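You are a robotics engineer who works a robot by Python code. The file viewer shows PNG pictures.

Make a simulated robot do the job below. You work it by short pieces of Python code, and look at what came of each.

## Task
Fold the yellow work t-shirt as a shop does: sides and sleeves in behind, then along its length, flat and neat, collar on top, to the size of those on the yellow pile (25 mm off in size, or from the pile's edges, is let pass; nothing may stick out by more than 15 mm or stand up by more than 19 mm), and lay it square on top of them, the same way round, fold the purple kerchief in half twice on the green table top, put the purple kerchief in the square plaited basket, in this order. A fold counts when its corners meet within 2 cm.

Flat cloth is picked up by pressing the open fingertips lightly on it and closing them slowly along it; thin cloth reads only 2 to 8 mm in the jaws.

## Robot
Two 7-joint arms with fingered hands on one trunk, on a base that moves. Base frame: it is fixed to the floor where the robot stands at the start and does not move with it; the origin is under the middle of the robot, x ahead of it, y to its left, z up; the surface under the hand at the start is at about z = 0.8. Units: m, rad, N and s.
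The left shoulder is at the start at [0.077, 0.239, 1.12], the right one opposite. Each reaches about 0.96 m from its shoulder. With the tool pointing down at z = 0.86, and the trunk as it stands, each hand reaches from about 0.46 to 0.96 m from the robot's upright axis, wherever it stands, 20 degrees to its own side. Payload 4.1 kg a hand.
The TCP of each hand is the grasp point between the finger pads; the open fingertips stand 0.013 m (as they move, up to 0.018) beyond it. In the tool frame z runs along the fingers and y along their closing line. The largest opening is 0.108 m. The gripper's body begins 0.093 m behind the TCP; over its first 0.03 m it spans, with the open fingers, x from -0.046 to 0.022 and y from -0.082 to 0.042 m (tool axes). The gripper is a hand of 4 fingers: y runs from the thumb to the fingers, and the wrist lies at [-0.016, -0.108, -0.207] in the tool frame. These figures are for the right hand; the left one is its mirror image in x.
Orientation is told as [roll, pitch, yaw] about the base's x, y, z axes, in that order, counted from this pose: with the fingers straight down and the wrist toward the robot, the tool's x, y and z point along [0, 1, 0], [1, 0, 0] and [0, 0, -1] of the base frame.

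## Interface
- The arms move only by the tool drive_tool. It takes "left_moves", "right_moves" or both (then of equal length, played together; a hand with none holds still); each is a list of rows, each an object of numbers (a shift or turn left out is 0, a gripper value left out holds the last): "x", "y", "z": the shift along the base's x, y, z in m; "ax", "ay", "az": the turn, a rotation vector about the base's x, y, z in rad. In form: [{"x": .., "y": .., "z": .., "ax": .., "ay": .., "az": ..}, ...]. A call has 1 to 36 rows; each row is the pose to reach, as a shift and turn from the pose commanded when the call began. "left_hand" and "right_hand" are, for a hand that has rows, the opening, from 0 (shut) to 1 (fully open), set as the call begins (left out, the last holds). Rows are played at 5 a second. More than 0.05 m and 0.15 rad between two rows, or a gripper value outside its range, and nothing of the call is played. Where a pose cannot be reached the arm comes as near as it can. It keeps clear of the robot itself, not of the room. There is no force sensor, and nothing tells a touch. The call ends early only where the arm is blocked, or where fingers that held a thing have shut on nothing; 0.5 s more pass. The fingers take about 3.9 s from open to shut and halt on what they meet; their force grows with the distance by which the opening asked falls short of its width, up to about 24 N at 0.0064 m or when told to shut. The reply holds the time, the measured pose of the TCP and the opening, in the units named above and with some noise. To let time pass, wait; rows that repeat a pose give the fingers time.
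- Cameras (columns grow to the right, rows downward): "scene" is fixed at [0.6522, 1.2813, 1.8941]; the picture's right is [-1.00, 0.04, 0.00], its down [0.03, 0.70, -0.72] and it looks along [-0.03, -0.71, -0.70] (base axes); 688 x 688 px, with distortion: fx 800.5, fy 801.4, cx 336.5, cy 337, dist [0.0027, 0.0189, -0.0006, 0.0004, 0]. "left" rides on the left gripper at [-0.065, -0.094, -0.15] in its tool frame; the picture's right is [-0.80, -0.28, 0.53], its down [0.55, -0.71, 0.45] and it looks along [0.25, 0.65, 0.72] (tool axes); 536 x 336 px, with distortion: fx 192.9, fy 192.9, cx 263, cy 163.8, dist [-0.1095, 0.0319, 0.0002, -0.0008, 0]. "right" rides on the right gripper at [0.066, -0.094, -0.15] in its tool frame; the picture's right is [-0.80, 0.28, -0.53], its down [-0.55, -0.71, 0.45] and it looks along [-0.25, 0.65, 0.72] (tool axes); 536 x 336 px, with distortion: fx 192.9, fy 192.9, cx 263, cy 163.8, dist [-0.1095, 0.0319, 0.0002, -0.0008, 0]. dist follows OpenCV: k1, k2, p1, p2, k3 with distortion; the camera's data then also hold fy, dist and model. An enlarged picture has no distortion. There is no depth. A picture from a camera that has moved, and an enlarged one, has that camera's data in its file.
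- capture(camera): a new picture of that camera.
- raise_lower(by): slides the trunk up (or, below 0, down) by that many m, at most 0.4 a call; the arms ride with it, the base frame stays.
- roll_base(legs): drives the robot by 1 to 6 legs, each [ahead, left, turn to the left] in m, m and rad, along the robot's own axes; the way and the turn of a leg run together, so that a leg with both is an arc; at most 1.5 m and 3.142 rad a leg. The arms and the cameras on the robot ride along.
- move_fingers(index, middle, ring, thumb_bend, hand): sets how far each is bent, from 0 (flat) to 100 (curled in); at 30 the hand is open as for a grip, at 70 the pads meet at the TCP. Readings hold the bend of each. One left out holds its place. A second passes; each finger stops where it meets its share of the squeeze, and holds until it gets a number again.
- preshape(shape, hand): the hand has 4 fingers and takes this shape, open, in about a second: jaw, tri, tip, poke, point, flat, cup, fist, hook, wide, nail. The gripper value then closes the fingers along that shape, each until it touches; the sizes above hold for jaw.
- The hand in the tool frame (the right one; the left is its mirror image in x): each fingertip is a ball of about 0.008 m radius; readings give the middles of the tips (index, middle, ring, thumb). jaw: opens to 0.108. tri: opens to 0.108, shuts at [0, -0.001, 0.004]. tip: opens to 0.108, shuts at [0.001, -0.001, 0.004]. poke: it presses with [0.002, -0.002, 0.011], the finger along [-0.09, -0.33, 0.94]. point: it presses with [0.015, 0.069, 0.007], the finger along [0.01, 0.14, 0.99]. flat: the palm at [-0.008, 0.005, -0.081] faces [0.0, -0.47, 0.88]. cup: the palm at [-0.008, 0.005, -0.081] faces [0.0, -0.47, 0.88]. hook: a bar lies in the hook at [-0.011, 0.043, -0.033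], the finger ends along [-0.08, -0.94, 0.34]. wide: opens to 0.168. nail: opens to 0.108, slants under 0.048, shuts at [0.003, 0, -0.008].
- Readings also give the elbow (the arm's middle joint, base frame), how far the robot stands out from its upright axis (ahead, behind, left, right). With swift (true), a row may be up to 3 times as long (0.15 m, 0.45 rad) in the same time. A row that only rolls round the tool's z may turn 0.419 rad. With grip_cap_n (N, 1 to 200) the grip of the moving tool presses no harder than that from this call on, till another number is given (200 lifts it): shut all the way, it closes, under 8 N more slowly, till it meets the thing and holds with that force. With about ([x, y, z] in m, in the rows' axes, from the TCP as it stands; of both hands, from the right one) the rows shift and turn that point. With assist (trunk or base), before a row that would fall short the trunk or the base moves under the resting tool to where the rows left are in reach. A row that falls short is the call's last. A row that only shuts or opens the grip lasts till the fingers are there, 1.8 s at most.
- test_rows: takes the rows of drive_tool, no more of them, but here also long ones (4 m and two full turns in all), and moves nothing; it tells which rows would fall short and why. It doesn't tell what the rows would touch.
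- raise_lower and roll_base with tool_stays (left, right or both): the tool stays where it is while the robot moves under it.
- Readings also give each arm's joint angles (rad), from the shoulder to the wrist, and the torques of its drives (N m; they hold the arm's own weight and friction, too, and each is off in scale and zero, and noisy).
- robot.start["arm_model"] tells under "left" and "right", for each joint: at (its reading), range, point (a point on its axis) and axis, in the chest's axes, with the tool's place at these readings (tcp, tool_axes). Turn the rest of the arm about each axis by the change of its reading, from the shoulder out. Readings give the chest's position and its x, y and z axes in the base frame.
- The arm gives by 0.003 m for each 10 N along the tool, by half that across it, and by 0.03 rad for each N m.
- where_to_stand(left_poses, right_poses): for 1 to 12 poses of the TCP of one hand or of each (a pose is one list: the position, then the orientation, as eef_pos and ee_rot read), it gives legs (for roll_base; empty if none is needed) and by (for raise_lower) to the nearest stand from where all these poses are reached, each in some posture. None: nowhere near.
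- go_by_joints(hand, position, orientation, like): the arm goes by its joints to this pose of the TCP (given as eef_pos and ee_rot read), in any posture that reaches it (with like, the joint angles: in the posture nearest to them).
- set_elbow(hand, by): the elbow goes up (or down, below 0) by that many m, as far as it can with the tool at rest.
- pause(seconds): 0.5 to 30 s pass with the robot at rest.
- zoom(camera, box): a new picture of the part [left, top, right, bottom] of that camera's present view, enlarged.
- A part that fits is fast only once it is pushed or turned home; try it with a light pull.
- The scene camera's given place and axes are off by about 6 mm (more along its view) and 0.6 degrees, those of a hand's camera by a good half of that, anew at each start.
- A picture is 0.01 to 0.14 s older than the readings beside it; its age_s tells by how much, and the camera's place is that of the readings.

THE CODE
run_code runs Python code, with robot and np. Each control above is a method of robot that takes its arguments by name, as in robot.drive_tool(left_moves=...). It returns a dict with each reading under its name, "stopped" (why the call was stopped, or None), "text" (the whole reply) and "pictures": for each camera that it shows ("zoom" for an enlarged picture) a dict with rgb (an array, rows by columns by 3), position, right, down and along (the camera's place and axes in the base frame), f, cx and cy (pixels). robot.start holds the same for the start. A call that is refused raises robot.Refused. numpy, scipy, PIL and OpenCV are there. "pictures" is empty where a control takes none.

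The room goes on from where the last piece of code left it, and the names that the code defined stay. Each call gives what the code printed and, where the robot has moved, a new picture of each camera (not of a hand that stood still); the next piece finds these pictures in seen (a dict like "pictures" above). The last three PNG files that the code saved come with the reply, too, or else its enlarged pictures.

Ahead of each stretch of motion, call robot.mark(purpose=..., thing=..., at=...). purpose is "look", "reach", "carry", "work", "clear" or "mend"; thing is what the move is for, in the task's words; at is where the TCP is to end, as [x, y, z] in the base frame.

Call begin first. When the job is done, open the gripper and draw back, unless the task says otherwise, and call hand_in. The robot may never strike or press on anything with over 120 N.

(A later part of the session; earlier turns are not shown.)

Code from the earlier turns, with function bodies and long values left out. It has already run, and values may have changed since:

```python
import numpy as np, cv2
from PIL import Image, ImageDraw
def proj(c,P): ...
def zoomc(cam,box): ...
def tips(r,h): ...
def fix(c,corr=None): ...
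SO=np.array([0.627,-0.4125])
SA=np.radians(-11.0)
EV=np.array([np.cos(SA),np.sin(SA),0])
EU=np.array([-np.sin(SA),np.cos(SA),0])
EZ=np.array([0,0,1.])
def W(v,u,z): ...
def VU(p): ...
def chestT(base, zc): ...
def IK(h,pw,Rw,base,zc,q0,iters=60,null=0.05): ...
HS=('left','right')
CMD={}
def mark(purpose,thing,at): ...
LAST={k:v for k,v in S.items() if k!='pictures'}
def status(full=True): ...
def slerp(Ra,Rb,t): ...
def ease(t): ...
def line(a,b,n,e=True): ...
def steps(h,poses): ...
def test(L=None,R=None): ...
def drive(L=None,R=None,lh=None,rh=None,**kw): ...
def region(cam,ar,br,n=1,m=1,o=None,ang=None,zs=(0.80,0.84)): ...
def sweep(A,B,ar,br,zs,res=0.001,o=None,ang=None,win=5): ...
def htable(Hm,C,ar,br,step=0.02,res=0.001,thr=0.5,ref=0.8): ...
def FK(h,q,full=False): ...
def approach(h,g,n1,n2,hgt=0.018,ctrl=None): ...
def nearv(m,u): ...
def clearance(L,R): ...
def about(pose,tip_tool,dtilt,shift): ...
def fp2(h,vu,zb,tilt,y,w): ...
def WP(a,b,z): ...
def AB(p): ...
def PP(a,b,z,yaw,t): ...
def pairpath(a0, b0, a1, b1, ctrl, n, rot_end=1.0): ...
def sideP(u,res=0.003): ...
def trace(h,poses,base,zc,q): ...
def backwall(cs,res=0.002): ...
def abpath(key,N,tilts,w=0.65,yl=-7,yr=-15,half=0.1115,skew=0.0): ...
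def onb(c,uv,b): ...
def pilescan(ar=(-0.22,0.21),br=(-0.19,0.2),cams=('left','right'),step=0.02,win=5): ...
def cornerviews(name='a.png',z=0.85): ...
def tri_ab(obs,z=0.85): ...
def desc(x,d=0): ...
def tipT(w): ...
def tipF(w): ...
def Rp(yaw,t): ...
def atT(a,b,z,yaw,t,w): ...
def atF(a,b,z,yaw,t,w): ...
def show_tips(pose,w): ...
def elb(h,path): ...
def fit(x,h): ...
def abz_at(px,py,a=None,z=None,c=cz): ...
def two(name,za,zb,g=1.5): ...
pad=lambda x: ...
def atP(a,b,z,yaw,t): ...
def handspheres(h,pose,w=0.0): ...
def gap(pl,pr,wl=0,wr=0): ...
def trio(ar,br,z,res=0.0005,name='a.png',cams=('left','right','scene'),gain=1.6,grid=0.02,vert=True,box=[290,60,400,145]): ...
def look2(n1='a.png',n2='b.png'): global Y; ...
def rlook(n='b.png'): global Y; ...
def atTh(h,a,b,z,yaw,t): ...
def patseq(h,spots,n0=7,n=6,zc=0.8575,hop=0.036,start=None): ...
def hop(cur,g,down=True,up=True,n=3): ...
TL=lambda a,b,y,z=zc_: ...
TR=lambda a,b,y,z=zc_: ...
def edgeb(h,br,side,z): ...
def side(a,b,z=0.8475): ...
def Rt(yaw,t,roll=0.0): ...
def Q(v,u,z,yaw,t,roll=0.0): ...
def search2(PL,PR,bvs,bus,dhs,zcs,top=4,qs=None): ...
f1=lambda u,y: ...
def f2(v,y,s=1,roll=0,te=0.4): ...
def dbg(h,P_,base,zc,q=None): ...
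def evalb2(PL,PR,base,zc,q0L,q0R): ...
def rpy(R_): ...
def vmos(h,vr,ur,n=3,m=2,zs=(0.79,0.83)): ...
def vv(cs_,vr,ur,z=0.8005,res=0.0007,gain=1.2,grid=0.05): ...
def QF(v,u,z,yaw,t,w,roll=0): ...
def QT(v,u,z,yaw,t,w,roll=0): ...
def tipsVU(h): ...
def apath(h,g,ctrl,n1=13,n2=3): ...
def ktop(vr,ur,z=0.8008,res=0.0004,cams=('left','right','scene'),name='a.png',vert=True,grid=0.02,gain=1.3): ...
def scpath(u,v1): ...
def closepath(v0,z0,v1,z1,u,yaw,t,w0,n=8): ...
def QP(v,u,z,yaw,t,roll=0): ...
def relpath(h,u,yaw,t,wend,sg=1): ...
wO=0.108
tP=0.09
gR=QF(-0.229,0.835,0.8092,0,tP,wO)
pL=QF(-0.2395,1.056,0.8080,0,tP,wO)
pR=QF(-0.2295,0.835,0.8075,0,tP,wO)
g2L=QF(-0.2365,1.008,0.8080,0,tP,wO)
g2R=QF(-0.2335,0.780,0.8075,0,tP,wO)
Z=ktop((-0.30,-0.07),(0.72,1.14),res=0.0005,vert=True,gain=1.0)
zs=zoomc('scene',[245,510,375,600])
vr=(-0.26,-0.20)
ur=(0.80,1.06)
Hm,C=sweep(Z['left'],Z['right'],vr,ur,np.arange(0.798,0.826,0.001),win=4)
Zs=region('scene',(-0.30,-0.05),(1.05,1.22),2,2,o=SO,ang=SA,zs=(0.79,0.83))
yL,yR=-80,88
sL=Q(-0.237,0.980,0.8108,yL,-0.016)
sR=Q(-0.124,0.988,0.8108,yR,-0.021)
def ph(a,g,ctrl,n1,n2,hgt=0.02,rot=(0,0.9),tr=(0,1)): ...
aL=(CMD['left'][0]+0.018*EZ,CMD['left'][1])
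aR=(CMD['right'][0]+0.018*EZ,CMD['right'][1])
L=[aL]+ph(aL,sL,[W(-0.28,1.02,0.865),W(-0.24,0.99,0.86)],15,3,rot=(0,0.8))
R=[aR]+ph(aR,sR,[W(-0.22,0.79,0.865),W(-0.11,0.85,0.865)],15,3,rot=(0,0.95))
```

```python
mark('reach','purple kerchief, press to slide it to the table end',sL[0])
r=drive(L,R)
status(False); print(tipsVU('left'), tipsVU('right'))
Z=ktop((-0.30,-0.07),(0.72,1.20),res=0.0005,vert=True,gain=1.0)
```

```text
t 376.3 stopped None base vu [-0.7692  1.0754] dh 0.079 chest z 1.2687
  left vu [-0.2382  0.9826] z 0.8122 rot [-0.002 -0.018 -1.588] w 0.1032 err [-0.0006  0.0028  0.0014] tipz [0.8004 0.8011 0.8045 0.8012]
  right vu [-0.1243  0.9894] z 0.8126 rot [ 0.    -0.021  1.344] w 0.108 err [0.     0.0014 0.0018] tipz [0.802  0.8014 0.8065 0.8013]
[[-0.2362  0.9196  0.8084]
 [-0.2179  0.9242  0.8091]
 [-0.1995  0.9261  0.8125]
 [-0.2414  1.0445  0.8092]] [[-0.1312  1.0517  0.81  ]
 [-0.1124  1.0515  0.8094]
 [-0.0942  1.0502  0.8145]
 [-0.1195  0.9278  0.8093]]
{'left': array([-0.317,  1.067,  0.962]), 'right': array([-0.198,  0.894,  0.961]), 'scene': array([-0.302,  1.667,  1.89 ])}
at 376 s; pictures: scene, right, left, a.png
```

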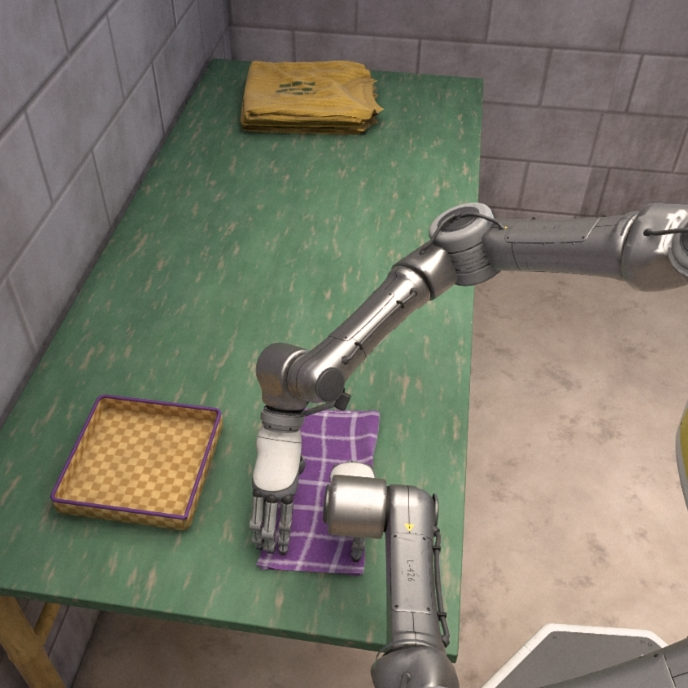

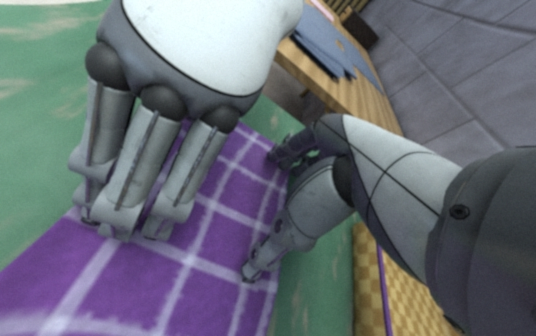

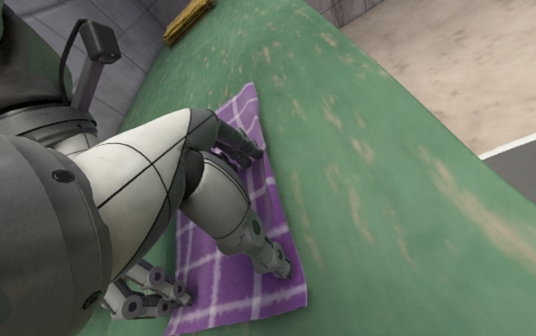

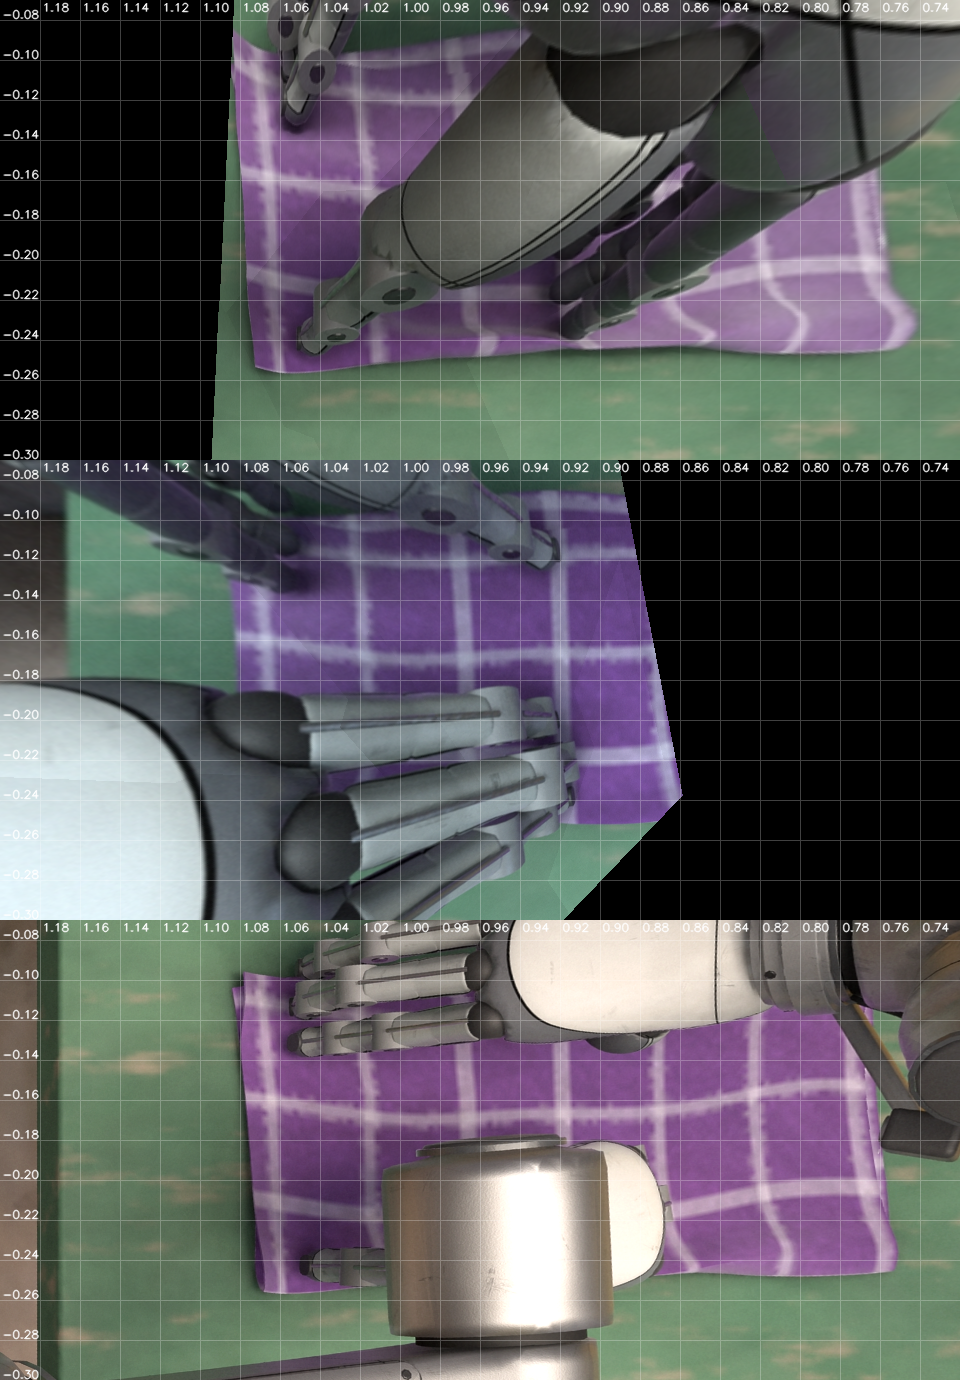

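```python
dL,dR=0.113,0.103
eL=Q(-0.237,0.980+dL,0.8108,yL,-0.016); eR=Q(-0.124,0.988+dR,0.8108,yR,-0.021)
k=0.24
L=line(CMD['left'],Q(-0.237,0.980+dL*k,0.8108,yL,-0.016),4); R=line(CMD['right'],Q(-0.124,0.988+dR*k,0.8108,yR,-0.021),4)
mark('carry','purple kerchief, slide its end over the table end',eL[0])
r=drive(L,R)
status(False); print(tipsVU('left'), tipsVU('right'))
Z=ktop((-0.30,-0.07),(0.72,1.20),res=0.0005,vert=True,gain=1.0,cams=('left','scene'))
zs=zoomc('scene',[235,525,375,615]); Image.fromarray(zs['rgb']).save('b.png')
```

```text
t 377.5 stopped None base vu [-0.7692  1.0754] dh 0.079 chest z 1.269
  left vu [-0.2382  1.0096] z 0.8119 rot [-0.002 -0.018 -1.588] w 0.1035 err [-0.0007  0.0027  0.0011] tipz [0.8024 0.8007 0.8042 0.8009]
  right vu [-0.1246  1.0142] z 0.8125 rot [ 0.    -0.021  1.342] w 0.108 err [-0.0003  0.0015  0.0017] tipz [0.8019 0.8013 0.8064 0.8012]
[[-0.2359  0.9473  0.8104]
 [-0.2167  0.9504  0.8087]
 [-0.1996  0.953   0.8122]
 [-0.2414  1.0715  0.8089]] [[-0.1314  1.0765  0.8099]
 [-0.1126  1.0762  0.8093]
 [-0.0944  1.075   0.8144]
 [-0.12    0.9526  0.8092]]
{'left': array([-0.317,  1.094,  0.961]), 'scene': array([-0.302,  1.667,  1.89 ])}
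at 377 s; pictures: scene, right, left, a.png, b.png
```

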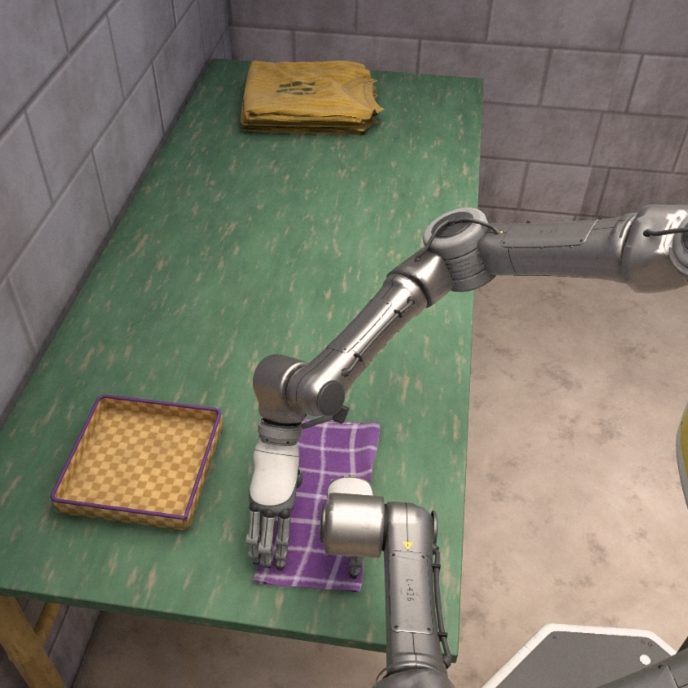

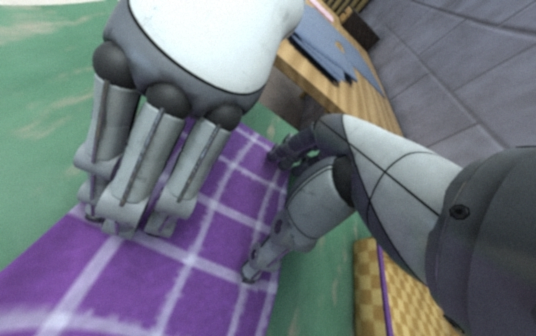

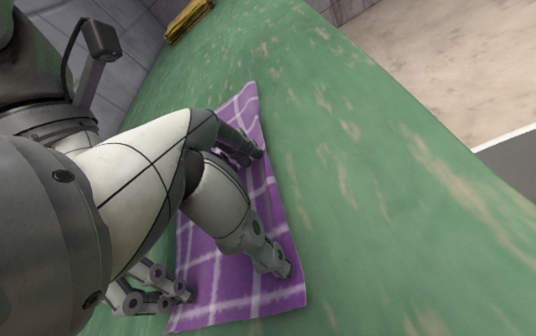

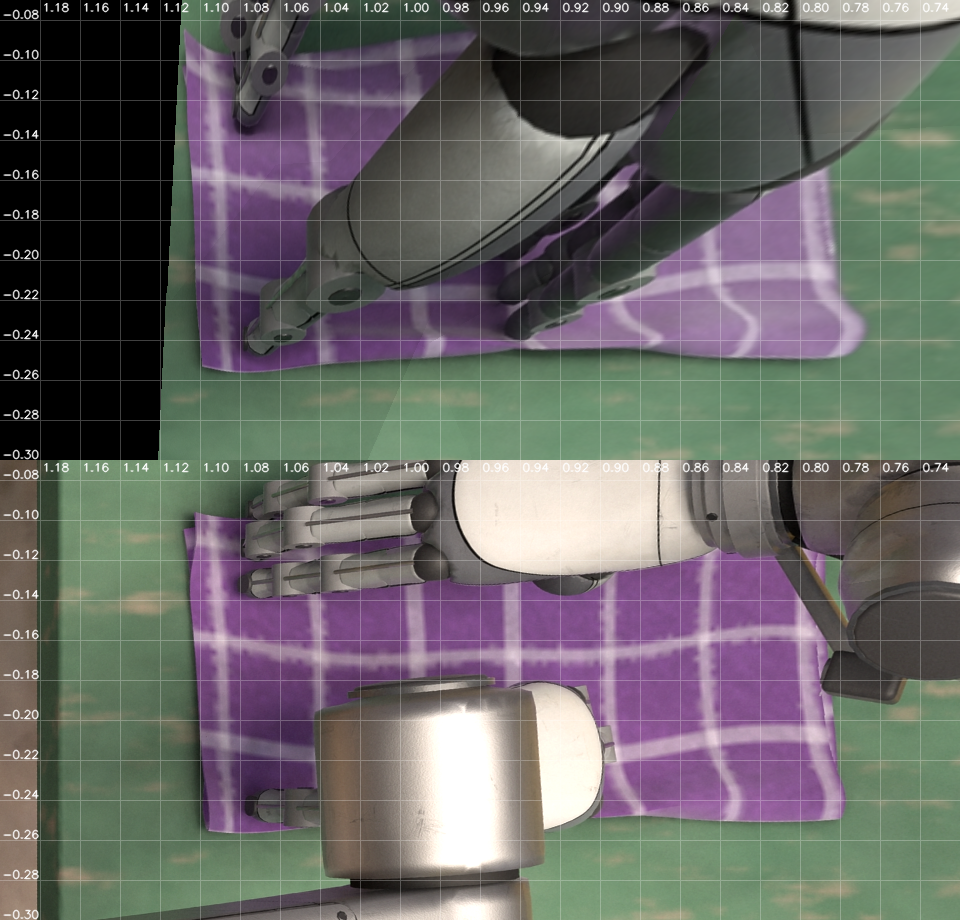

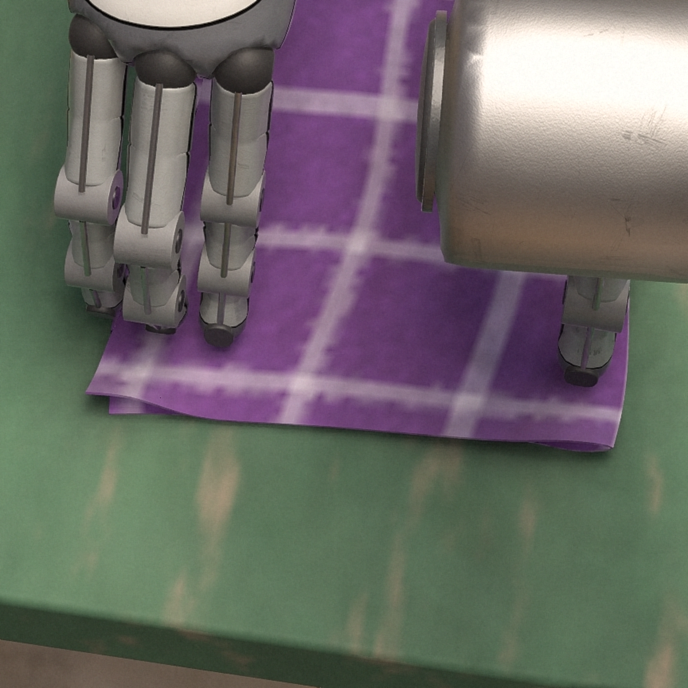

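```python
eL=Q(-0.237,1.0975,0.8108,yL,-0.016); eR=Q(-0.124,1.0945,0.8108,yR,-0.021)
L=line(CMD['left'],eL,8)+[eL]; R=line(CMD['right'],eR,8)+[eR]
L+=[(eL[0]+0.006*EZ,eL[1]),(eL[0]+0.016*EZ,eL[1])]; R+=[(eR[0]+0.006*EZ,eR[1]),(eR[0]+0.016*EZ,eR[1])]
mark('carry','purple kerchief, slide its end over the table end',eL[0])
r=drive(L,R)
status(False); print(tipsVU('left'), tipsVU('right'))
Z=ktop((-0.30,-0.07),(0.82,1.24),res=0.0005,vert=True,gain=1.0)
zs=zoomc('scene',[225,575,365,665]); Image.fromarray(zs['rgb']).save('b.png')
```

```text
t 380.7 stopped None base vu [-0.7692  1.0754] dh 0.079 chest z 1.2691
  left vu [-0.2383  1.0999] z 0.8276 rot [-0.003 -0.016 -1.588] w 0.1044 err [-0.0008  0.0026  0.0008] tipz [0.8179 0.8168 0.8197 0.8167]
  right vu [-0.1241  1.0963] z 0.8275 rot [ 0.    -0.019  1.344] w 0.1041 err [0.0003 0.0017 0.0007] tipz [0.8168 0.8162 0.8213 0.8163]
[[-0.2352  1.0373  0.8259]
 [-0.2176  1.0418  0.8248]
 [-0.1996  1.0434  0.8277]
 [-0.2415  1.1619  0.8247]] [[-0.131   1.1586  0.8248]
 [-0.1122  1.1584  0.8242]
 [-0.094   1.1571  0.8293]
 [-0.1193  1.0347  0.8243]]
{'left': array([-0.317,  1.184,  0.977]), 'right': array([-0.197,  1.001,  0.976]), 'scene': array([-0.302,  1.667,  1.89 ])}
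at 381 s; pictures: scene, right, left, a.png, b.png
```

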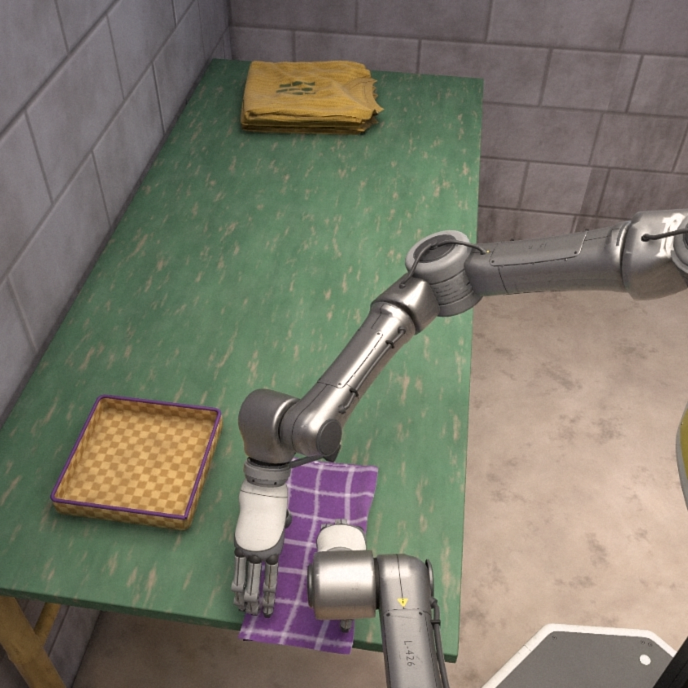

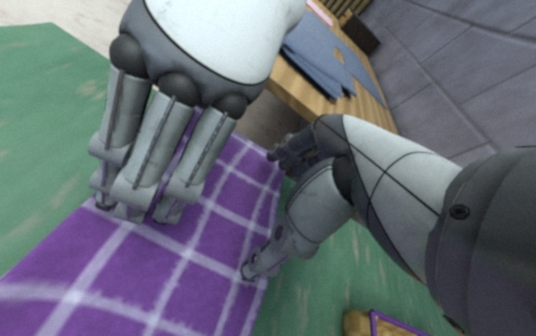

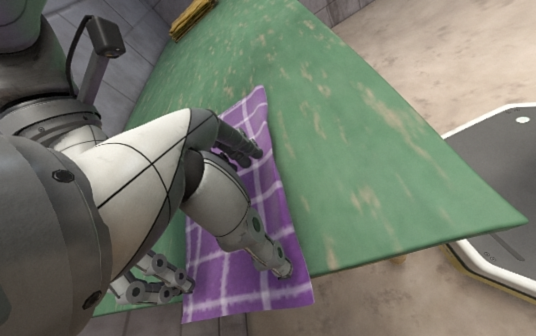

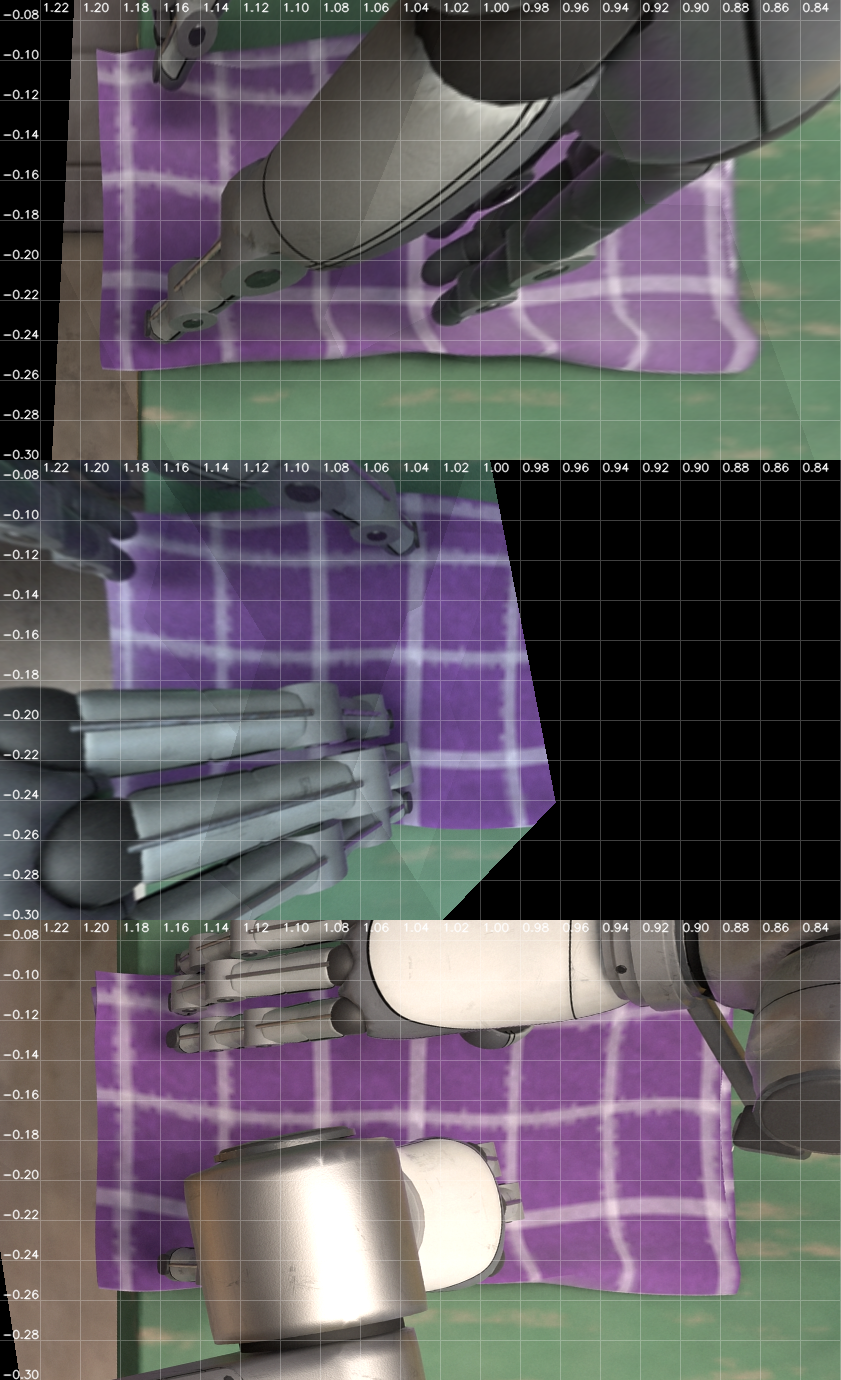

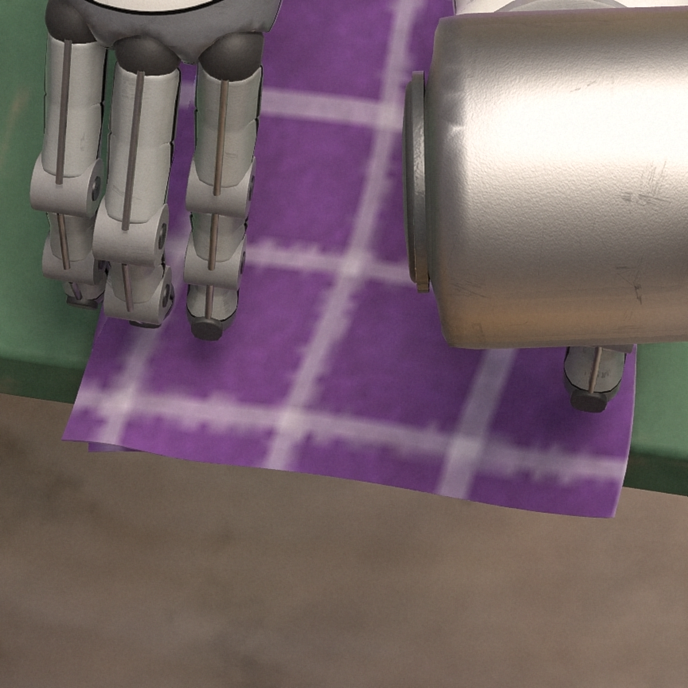

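```python
wS=0.048; tS=0.67
op=[(1.173,0.827),(1.187,0.827),(1.200,0.822),(1.209,0.813),(1.213,0.802),(1.213,0.792),(1.210,0.785),(1.205,0.780),(1.198,0.778),(1.191,0.778),(1.184,0.778),(1.1785,0.778)]
vLs,vRs=-0.2365,-0.124
L=[];R=[]
for i,(u,z) in enumerate(op,1):
    w=max(wS,0.108-0.0056*i); t=0.018+(tS-0.018)*min(1,i/9.5); k=min(1,i/8)
    L.append(QT(-0.2485+(vLs+0.2485)*k,u,z,yL,-t,w)); R.append(QF(-0.122+(vRs+0.122)*k,u+0.0008,z,yR,t,w))
    a=L[-1][0]+L[-1][1]@tipF(w); b=R[-1][0]+R[-1][1]@tipT(w); print(i,round(w,3),np.round(np.r_[VU(a),a[2]],4),np.round(np.r_[VU(b),b[2]],4),gap(L[-1],R[-1],w,w)[0])
clearance(L,R); print(test(L,R)); elb('left',L); elb('right',R)
```

```text
1 0.102 [-0.2265  1.0568  0.8362] [-0.1264  1.056   0.8382] 0.038
2 0.097 [-0.2261  1.0771  0.8435] [-0.1264  1.0766  0.8454] 0.038
3 0.091 [-0.2258  1.0968  0.8448] [-0.1264  1.0966  0.8468] 0.039
4 0.086 [-0.2256  1.1129  0.8413] [-0.1264  1.1129  0.8433] 0.04
5 0.08 [-0.2253  1.1242  0.835 ] [-0.1264  1.1244  0.8369] 0.04
6 0.074 [-0.2252  1.1317  0.8288] [-0.1264  1.1321  0.8306] 0.041
7 0.069 [-0.225   1.1362  0.8247] [-0.1263  1.1368  0.8264] 0.041
8 0.063 [-0.2248  1.1387  0.8217] [-0.1263  1.1396  0.8234] 0.042
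9 0.058 [-0.2261  1.1391  0.8209] [-0.126   1.1402  0.8225] 0.044
10 0.052 [-0.2271  1.1379  0.8194] [-0.1258  1.1392  0.821 ] 0.045
11 0.048 [-0.2277  1.134   0.817 ] [-0.1257  1.1353  0.8185] 0.046
12 0.048 [-0.2277  1.1285  0.817 ] [-0.1257  1.1298  0.8185] 0.046
clearance [0.11 0.11 0.11 0.11 0.11 0.11 0.11 0.11 0.11 0.11 0.11 0.11]
L steps [0.02  0.071]
R steps [0.023 0.108]
every row is in reach
True
left 0 [ 1.01  0.74 -1.47  1.89  1.17 -0.57 -0.11] 0.0 elbow [-0.406   1.5239] 1.14 wrist [-0.2427  1.2418] 1.032
left 3 [ 0.95  0.87 -1.43  1.87  1.63 -0.36 -0.62] 0.0 elbow [-0.4382  1.5678] 1.149 wrist [-0.2466  1.3256] 0.997
left 6 [ 0.67  0.81 -1.07  1.7   2.05 -0.55 -1.22] 0.0 elbow [-0.4931  1.5691] 1.073 wrist [-0.2495  1.3686] 0.938
left 9 [ 0.5   0.7  -0.82  1.58  2.16 -0.73 -1.46] 0.0 elbow [-0.5286  1.5444] 1.018 wrist [-0.2533  1.3795] 0.897
left 11 [ 0.49  0.67 -0.81  1.58  2.11 -0.73 -1.42] 0.0 elbow [-0.53    1.5364] 1.01 wrist [-0.2535  1.3685] 0.895
right 0 [ 1.04  0.53 -1.22  1.47  1.4  -0.92 -0.45] 0.0 elbow [-0.3197  0.7609] 1.123 wrist [-0.1112  1.0248] 1.052
right 3 [ 1.16  0.34 -1.32  1.29  1.34 -1.05 -0.33] 0.0 elbow [-0.303  0.844] 1.138 wrist [-0.1099  1.1179] 1.061
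right 6 [ 1.22  0.16 -1.4   1.04  1.34 -1.17 -0.34] 0.0 elbow [-0.309   0.9172] 1.14 wrist [-0.1086  1.1788] 1.042
right 9 [ 1.25  0.04 -1.46  0.84  1.35 -1.27 -0.38] 0.0 elbow [-0.3216  0.9658] 1.142 wrist [-0.1071  1.2107] 1.032
right 11 [ 1.24  0.08 -1.46  0.9   1.34 -1.27 -0.37] 0.0 elbow [-0.3173  0.9513] 1.141 wrist [-0.107   1.1998] 1.03
at 381 s; pictures: scene
```

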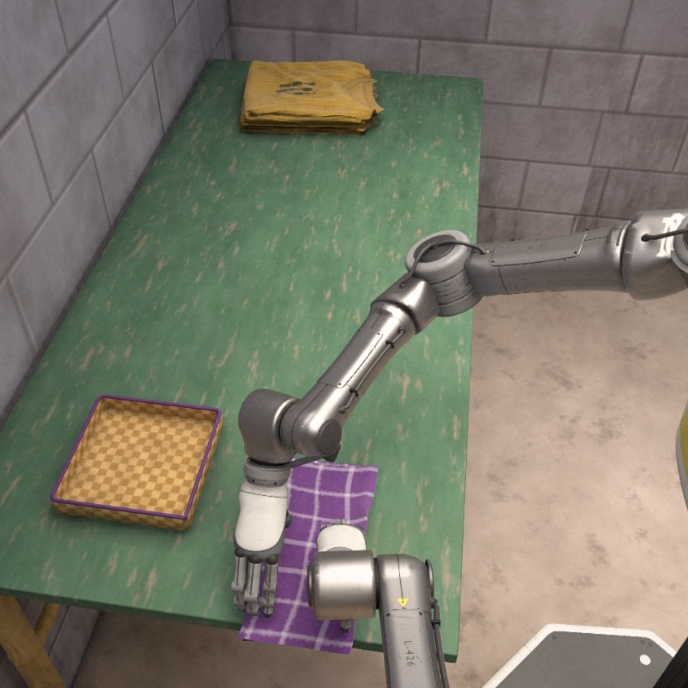

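```python
def armpts(h,pose,q=None):
    b=LAST['robot x, y, heading']; zc=LAST['chest position'][2]; cp,cR=chestT(b,zc)
    q=np.array(LAST[h+'_joint angles']) if q is None else q
    q,e,_=IK(h,pose[0],pose[1],b,zc,q,iters=15,null=0.01)
    p,R_,pts,axs=FK(h,q,True); return q,pts@cR.T+cp,axs@cR.T
def vuz(p): return np.round(np.r_[VU(p),p[2]],3)
def dvuz(a): return np.round([a@EV,a@EU,a[2]],2)
q,pts,axs=armpts('left',CMD['left'])
print('now'); [print(i+1,vuz(pts[i]),dvuz(axs[i])) for i in range(3,7)]
for p in L: q,pts,axs=armpts('left',p,q)
print('scoop'); [print(i+1,vuz(pts[i]),dvuz(axs[i])) for i in range(3,7)]
zs=zoomc('scene',[280,500,480,688]); Image.fromarray(zs['rgb']).save('b.png')
```

```text
now
4 [-0.393  1.5    1.134] [-0.5   0.14 -0.86]
5 [-0.347  1.409  1.092] [-0.19  0.95  0.26]
6 [-0.24   1.21   1.032] [-0.98 -0.2   0.02]
7 [-0.234  1.177  0.989] [-0.11  0.61  0.79]
scoop
4 [-0.53   1.536  1.01 ] [-0.48 -0.49 -0.73]
5 [-0.435  1.49   0.978] [-0.78  0.62  0.09]
6 [-0.254  1.369  0.895] [-0.1  -0.27  0.96]
7 [-0.244  1.316  0.881] [-0.17  0.95  0.25]
at 381 s; pictures: b.png
```

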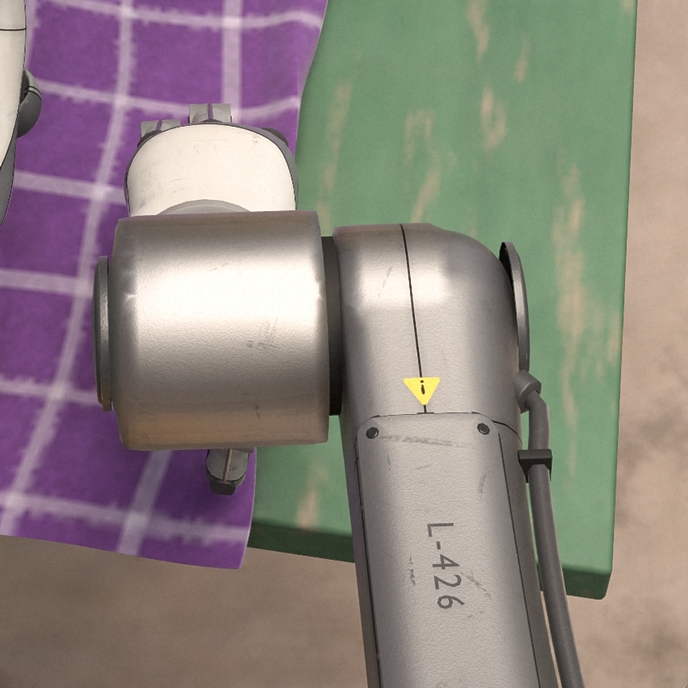

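```python
mark('reach','purple kerchief, left corners',L[-1][0])
r=drive(L,R,wS/0.108,wS/0.108)
status(False); print(tipsVU('left'), tipsVU('right'))
zl=zoomc('left',[170,110,370,300]); zr=zoomc('right',[166,110,366,300]); two('c.png',zl['rgb'],zr['rgb'],1.2)
zs=zoomc('scene',[225,575,375,685]); Image.fromarray(zs['rgb']).save('b.png')
```

```text
t 384.3 stopped None base vu [-0.7692  1.0754] dh 0.079 chest z 1.2693
  left vu [-0.2333  1.1573] z 0.8004 rot [-0.005 -0.67  -1.588] w 0.0477 err [-0.0005  0.0018  0.0002] tipz [0.8086 0.8084 0.8126 0.7704]
  right vu [-0.1251  1.1582] z 0.8013 rot [-0.002  0.668  1.344] w 0.0483 err [-0.      0.0015  0.0003] tipz [0.7707 0.7704 0.7742 0.8106]
[[-0.2366  1.1297  0.8166]
 [-0.2187  1.1323  0.8164]
 [-0.2018  1.1373  0.8206]
 [-0.2349  1.1805  0.7784]] [[-0.1334  1.1798  0.7787]
 [-0.1144  1.1809  0.7784]
 [-0.096   1.1825  0.7822]
 [-0.1229  1.1313  0.8186]]
at 384 s; pictures: scene, right, left, c.png, b.png
```

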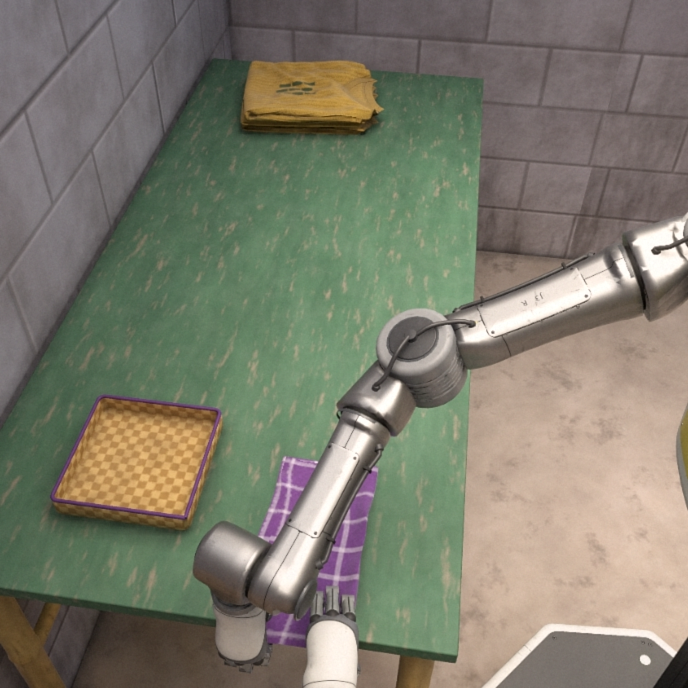

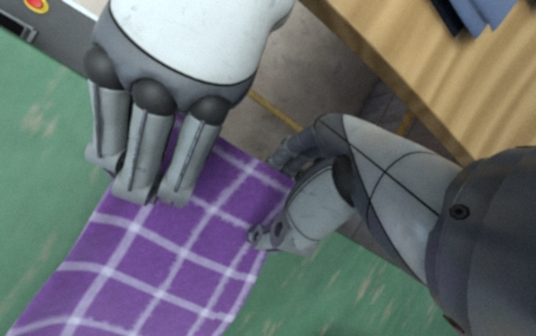

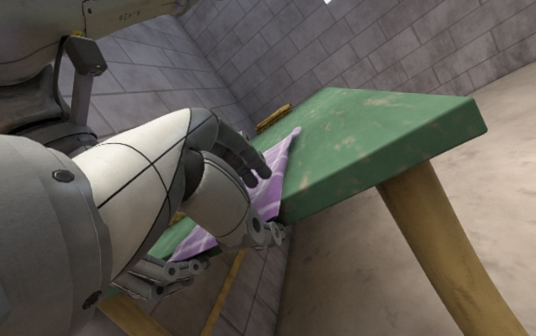

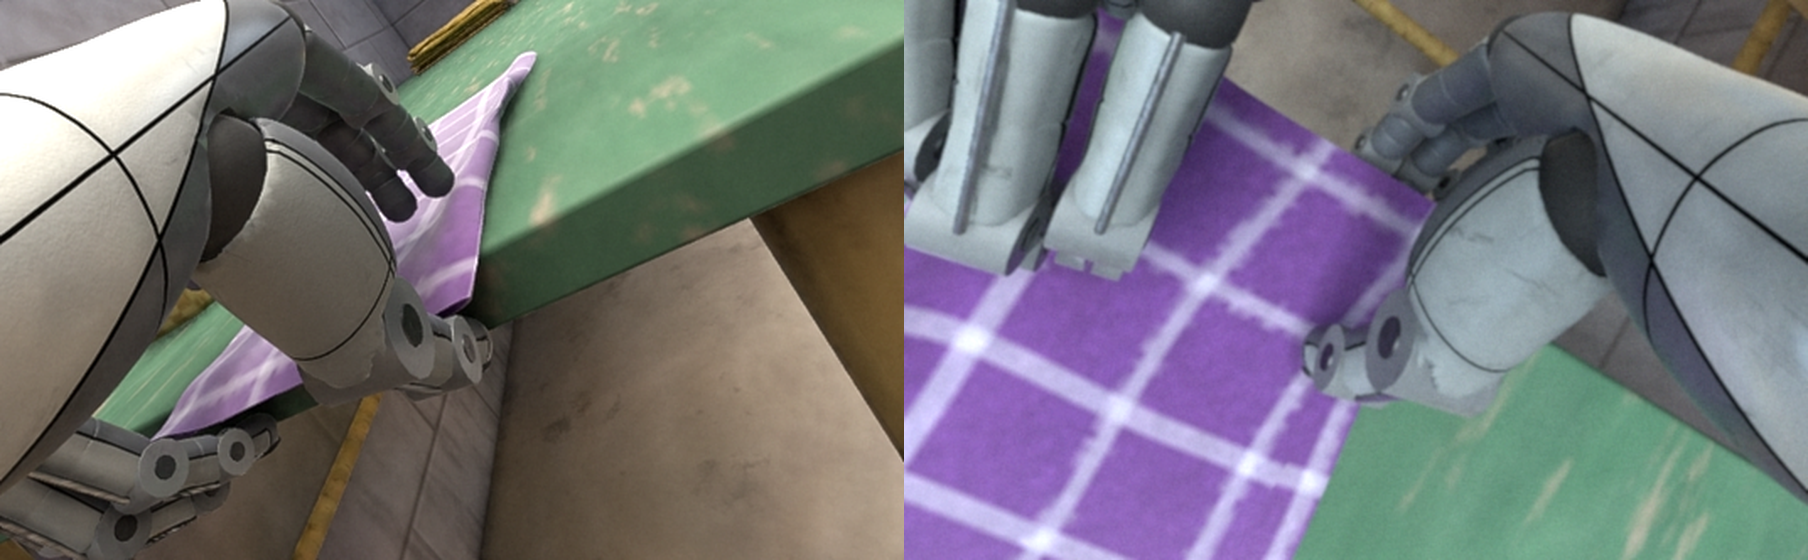

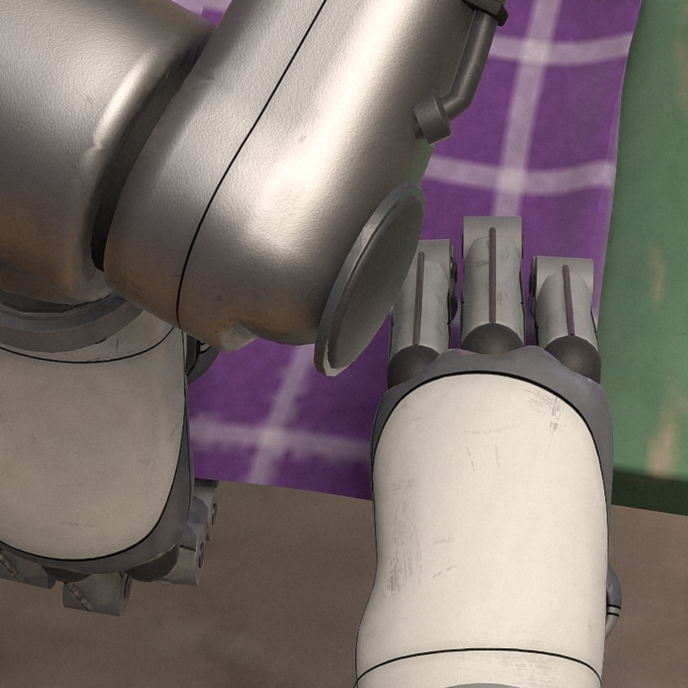

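```python
rp=[(1.1785,0.790),(1.178,0.801),(1.1755,0.808),(1.1725,0.8105)]
L=[QT(vLs,u,z,yL,-tS,wS) for u,z in rp]; R=[QF(vRs,u+0.0008,z,yR,tS,wS) for u,z in rp]
mark('reach','purple kerchief, left corners',L[-1][0])
r=drive(L,R)
status(False); print(tipsVU('left'), tipsVU('right'))
zl=zoomc('left',[170,130,350,300]); zr=zoomc('right',[186,120,346,270]); two('c.png',zl['rgb'],zr['rgb'],1.2)
zs=zoomc('scene',[225,575,375,685]); Image.fromarray(zs['rgb']).save('b.png')
```

```text
t 385.6 stopped None base vu [-0.7692  1.0754] dh 0.079 chest z 1.2692
  left vu [-0.2332  1.1517] z 0.8331 rot [-0.005 -0.67  -1.588] w 0.0477 err [-0.0004  0.0021  0.0004] tipz [0.8413 0.8411 0.8453 0.8031]
  right vu [-0.125   1.1521] z 0.8345 rot [-0.002  0.668  1.344] w 0.0483 err [0.     0.0014 0.001 ] tipz [0.8039 0.8036 0.8074 0.8438]
[[-0.2365  1.124   0.8493]
 [-0.2186  1.1266  0.8491]
 [-0.2017  1.1316  0.8533]
 [-0.2348  1.1748  0.8111]] [[-0.1334  1.1737  0.8119]
 [-0.1143  1.1748  0.8116]
 [-0.096   1.1764  0.8154]
 [-0.1229  1.1252  0.8518]]
at 386 s; pictures: scene, right, left, c.png, b.png
```

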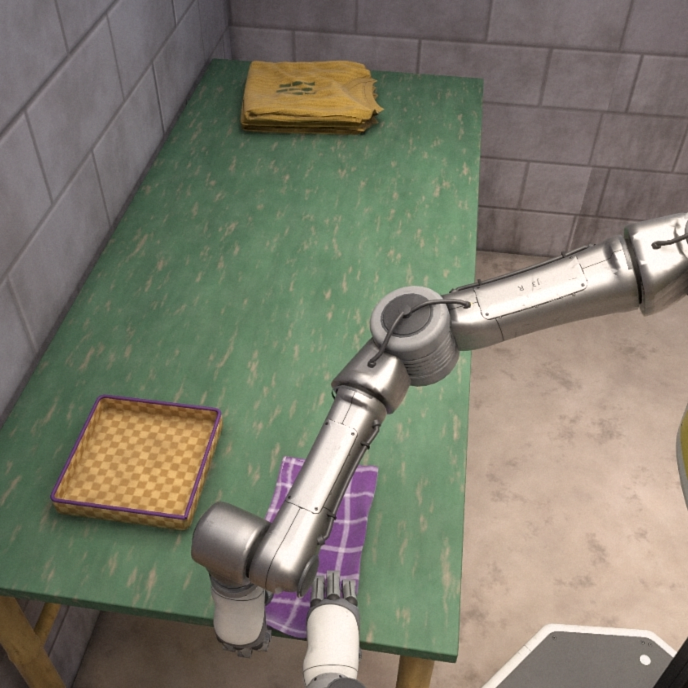

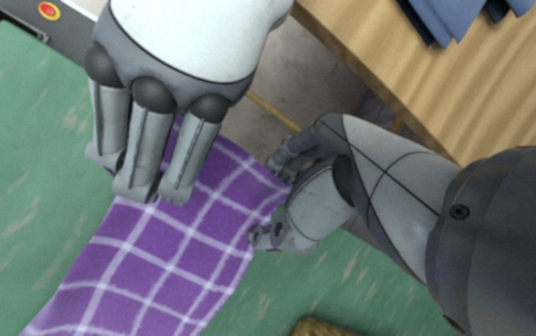

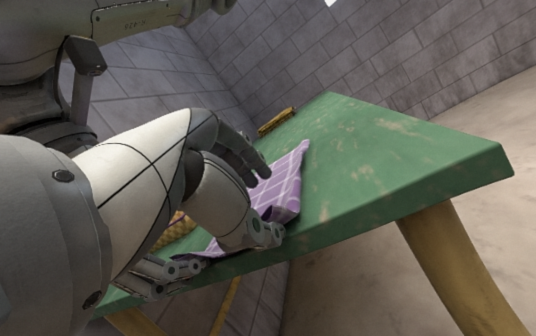

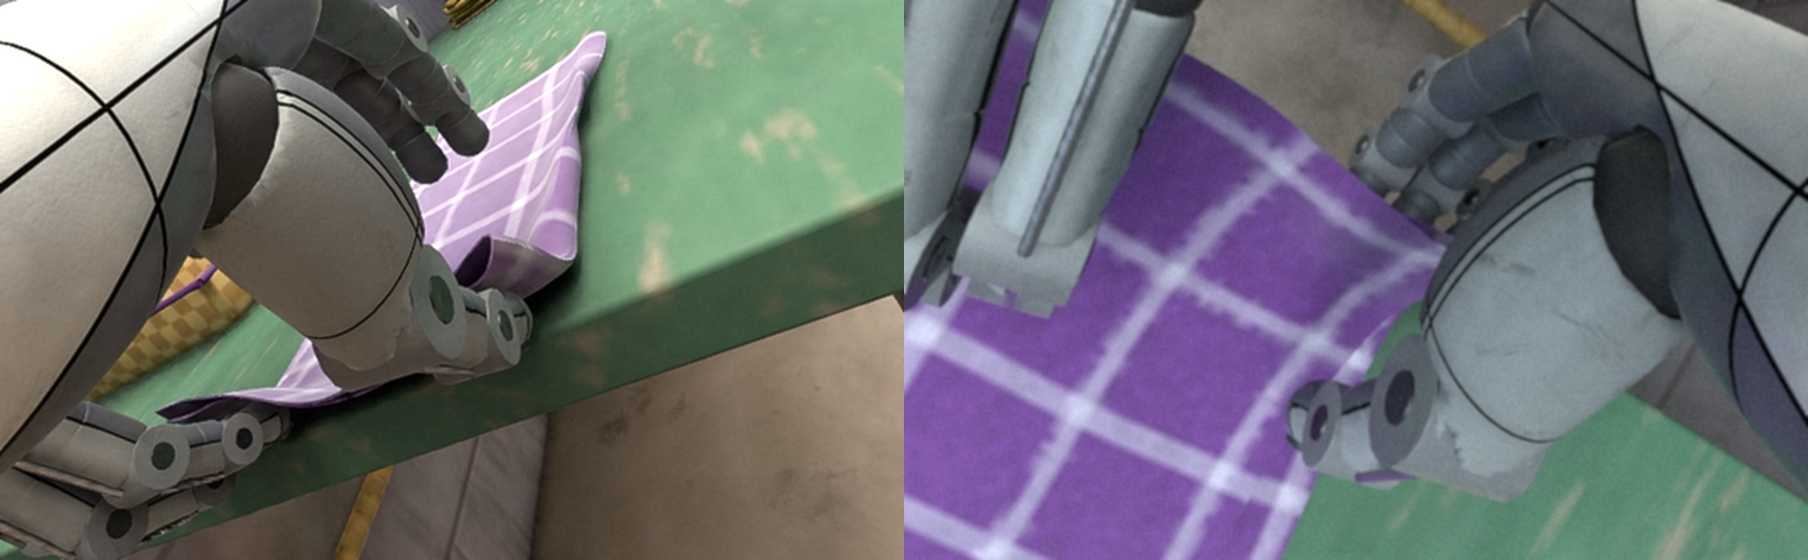

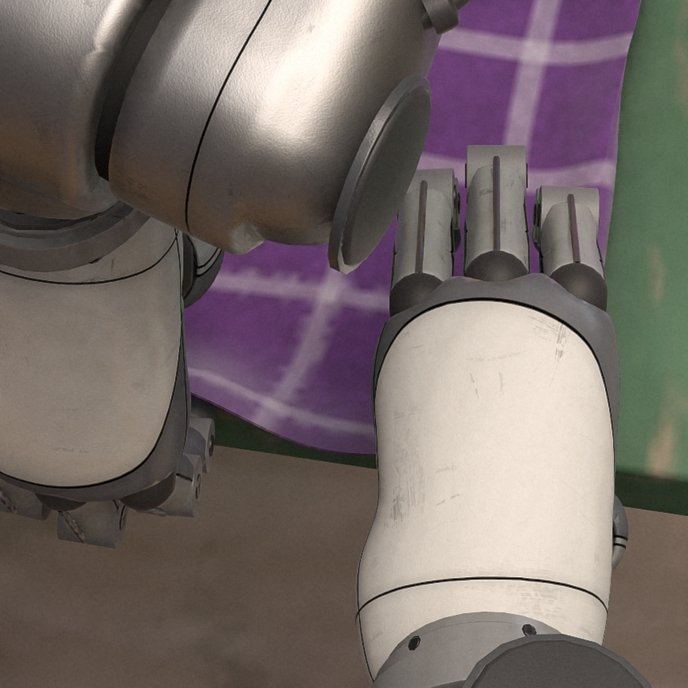

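```python
zl1=zoomc('left',[235,190,305,250]); zl2=zoomc('left',[160,235,240,290]); zr=zoomc('right',[245,145,315,205])
def ann(z,pts,g=1.3):
    im=np.clip(z['rgb']*g,0,255).astype(np.uint8).copy(); c=fix(z)
    for P,r in pts:
        uv=proj(c,P)[0]; d=(P-c['position'])@np.array(c['along'])
        if abs(uv[0])<3000: cv2.circle(im,(int(uv[0]),int(uv[1])),max(2,int(r*c['f']/d)),(255,255,0),1)
    return im
T=[(t,0.008) for h in HS for t in tips(LAST,h)]
ims=[ann(z,T) for z in (zl1,zl2,zr)]
H=max(i.shape[0] for i in ims)
Image.fromarray(np.hstack([np.pad(i,((0,H-i.shape[0]),(0,0),(0,0))) for i in ims])).resize((int(sum(i.shape[1] for i in ims)*1.3),int(H*1.3)),Image.LANCZOS).save('a.png')
print([i.shape for i in ims]); 
for z in (zl1,zr): print(vuz(np.array(fix(z)['position'])))
```

```text
[(332, 536, 3), (332, 536, 3), (332, 536, 3)]
[-0.324  1.306  0.893]
[-0.194  1.173  1.011]
at 386 s; pictures: none, as the robot has not moved
```

View a.png

```text
The path a.png is not an absolute path, it should start with `/`. Maybe you meant /a.png?
```

```python
import os; print(os.getcwd())
Image.fromarray(np.hstack(ims)).resize((2000,413),Image.LANCZOS).save('d.png')
Image.fromarray(ims[0]).resize((1072,664),Image.LANCZOS).save('e.png')
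Image.fromarray(ims[2]).resize((1072,664),Image.LANCZOS).save('f.png')
```

```text
/workdir/runs/start0
at 386 s; pictures: d.png, e.png, f.png
```

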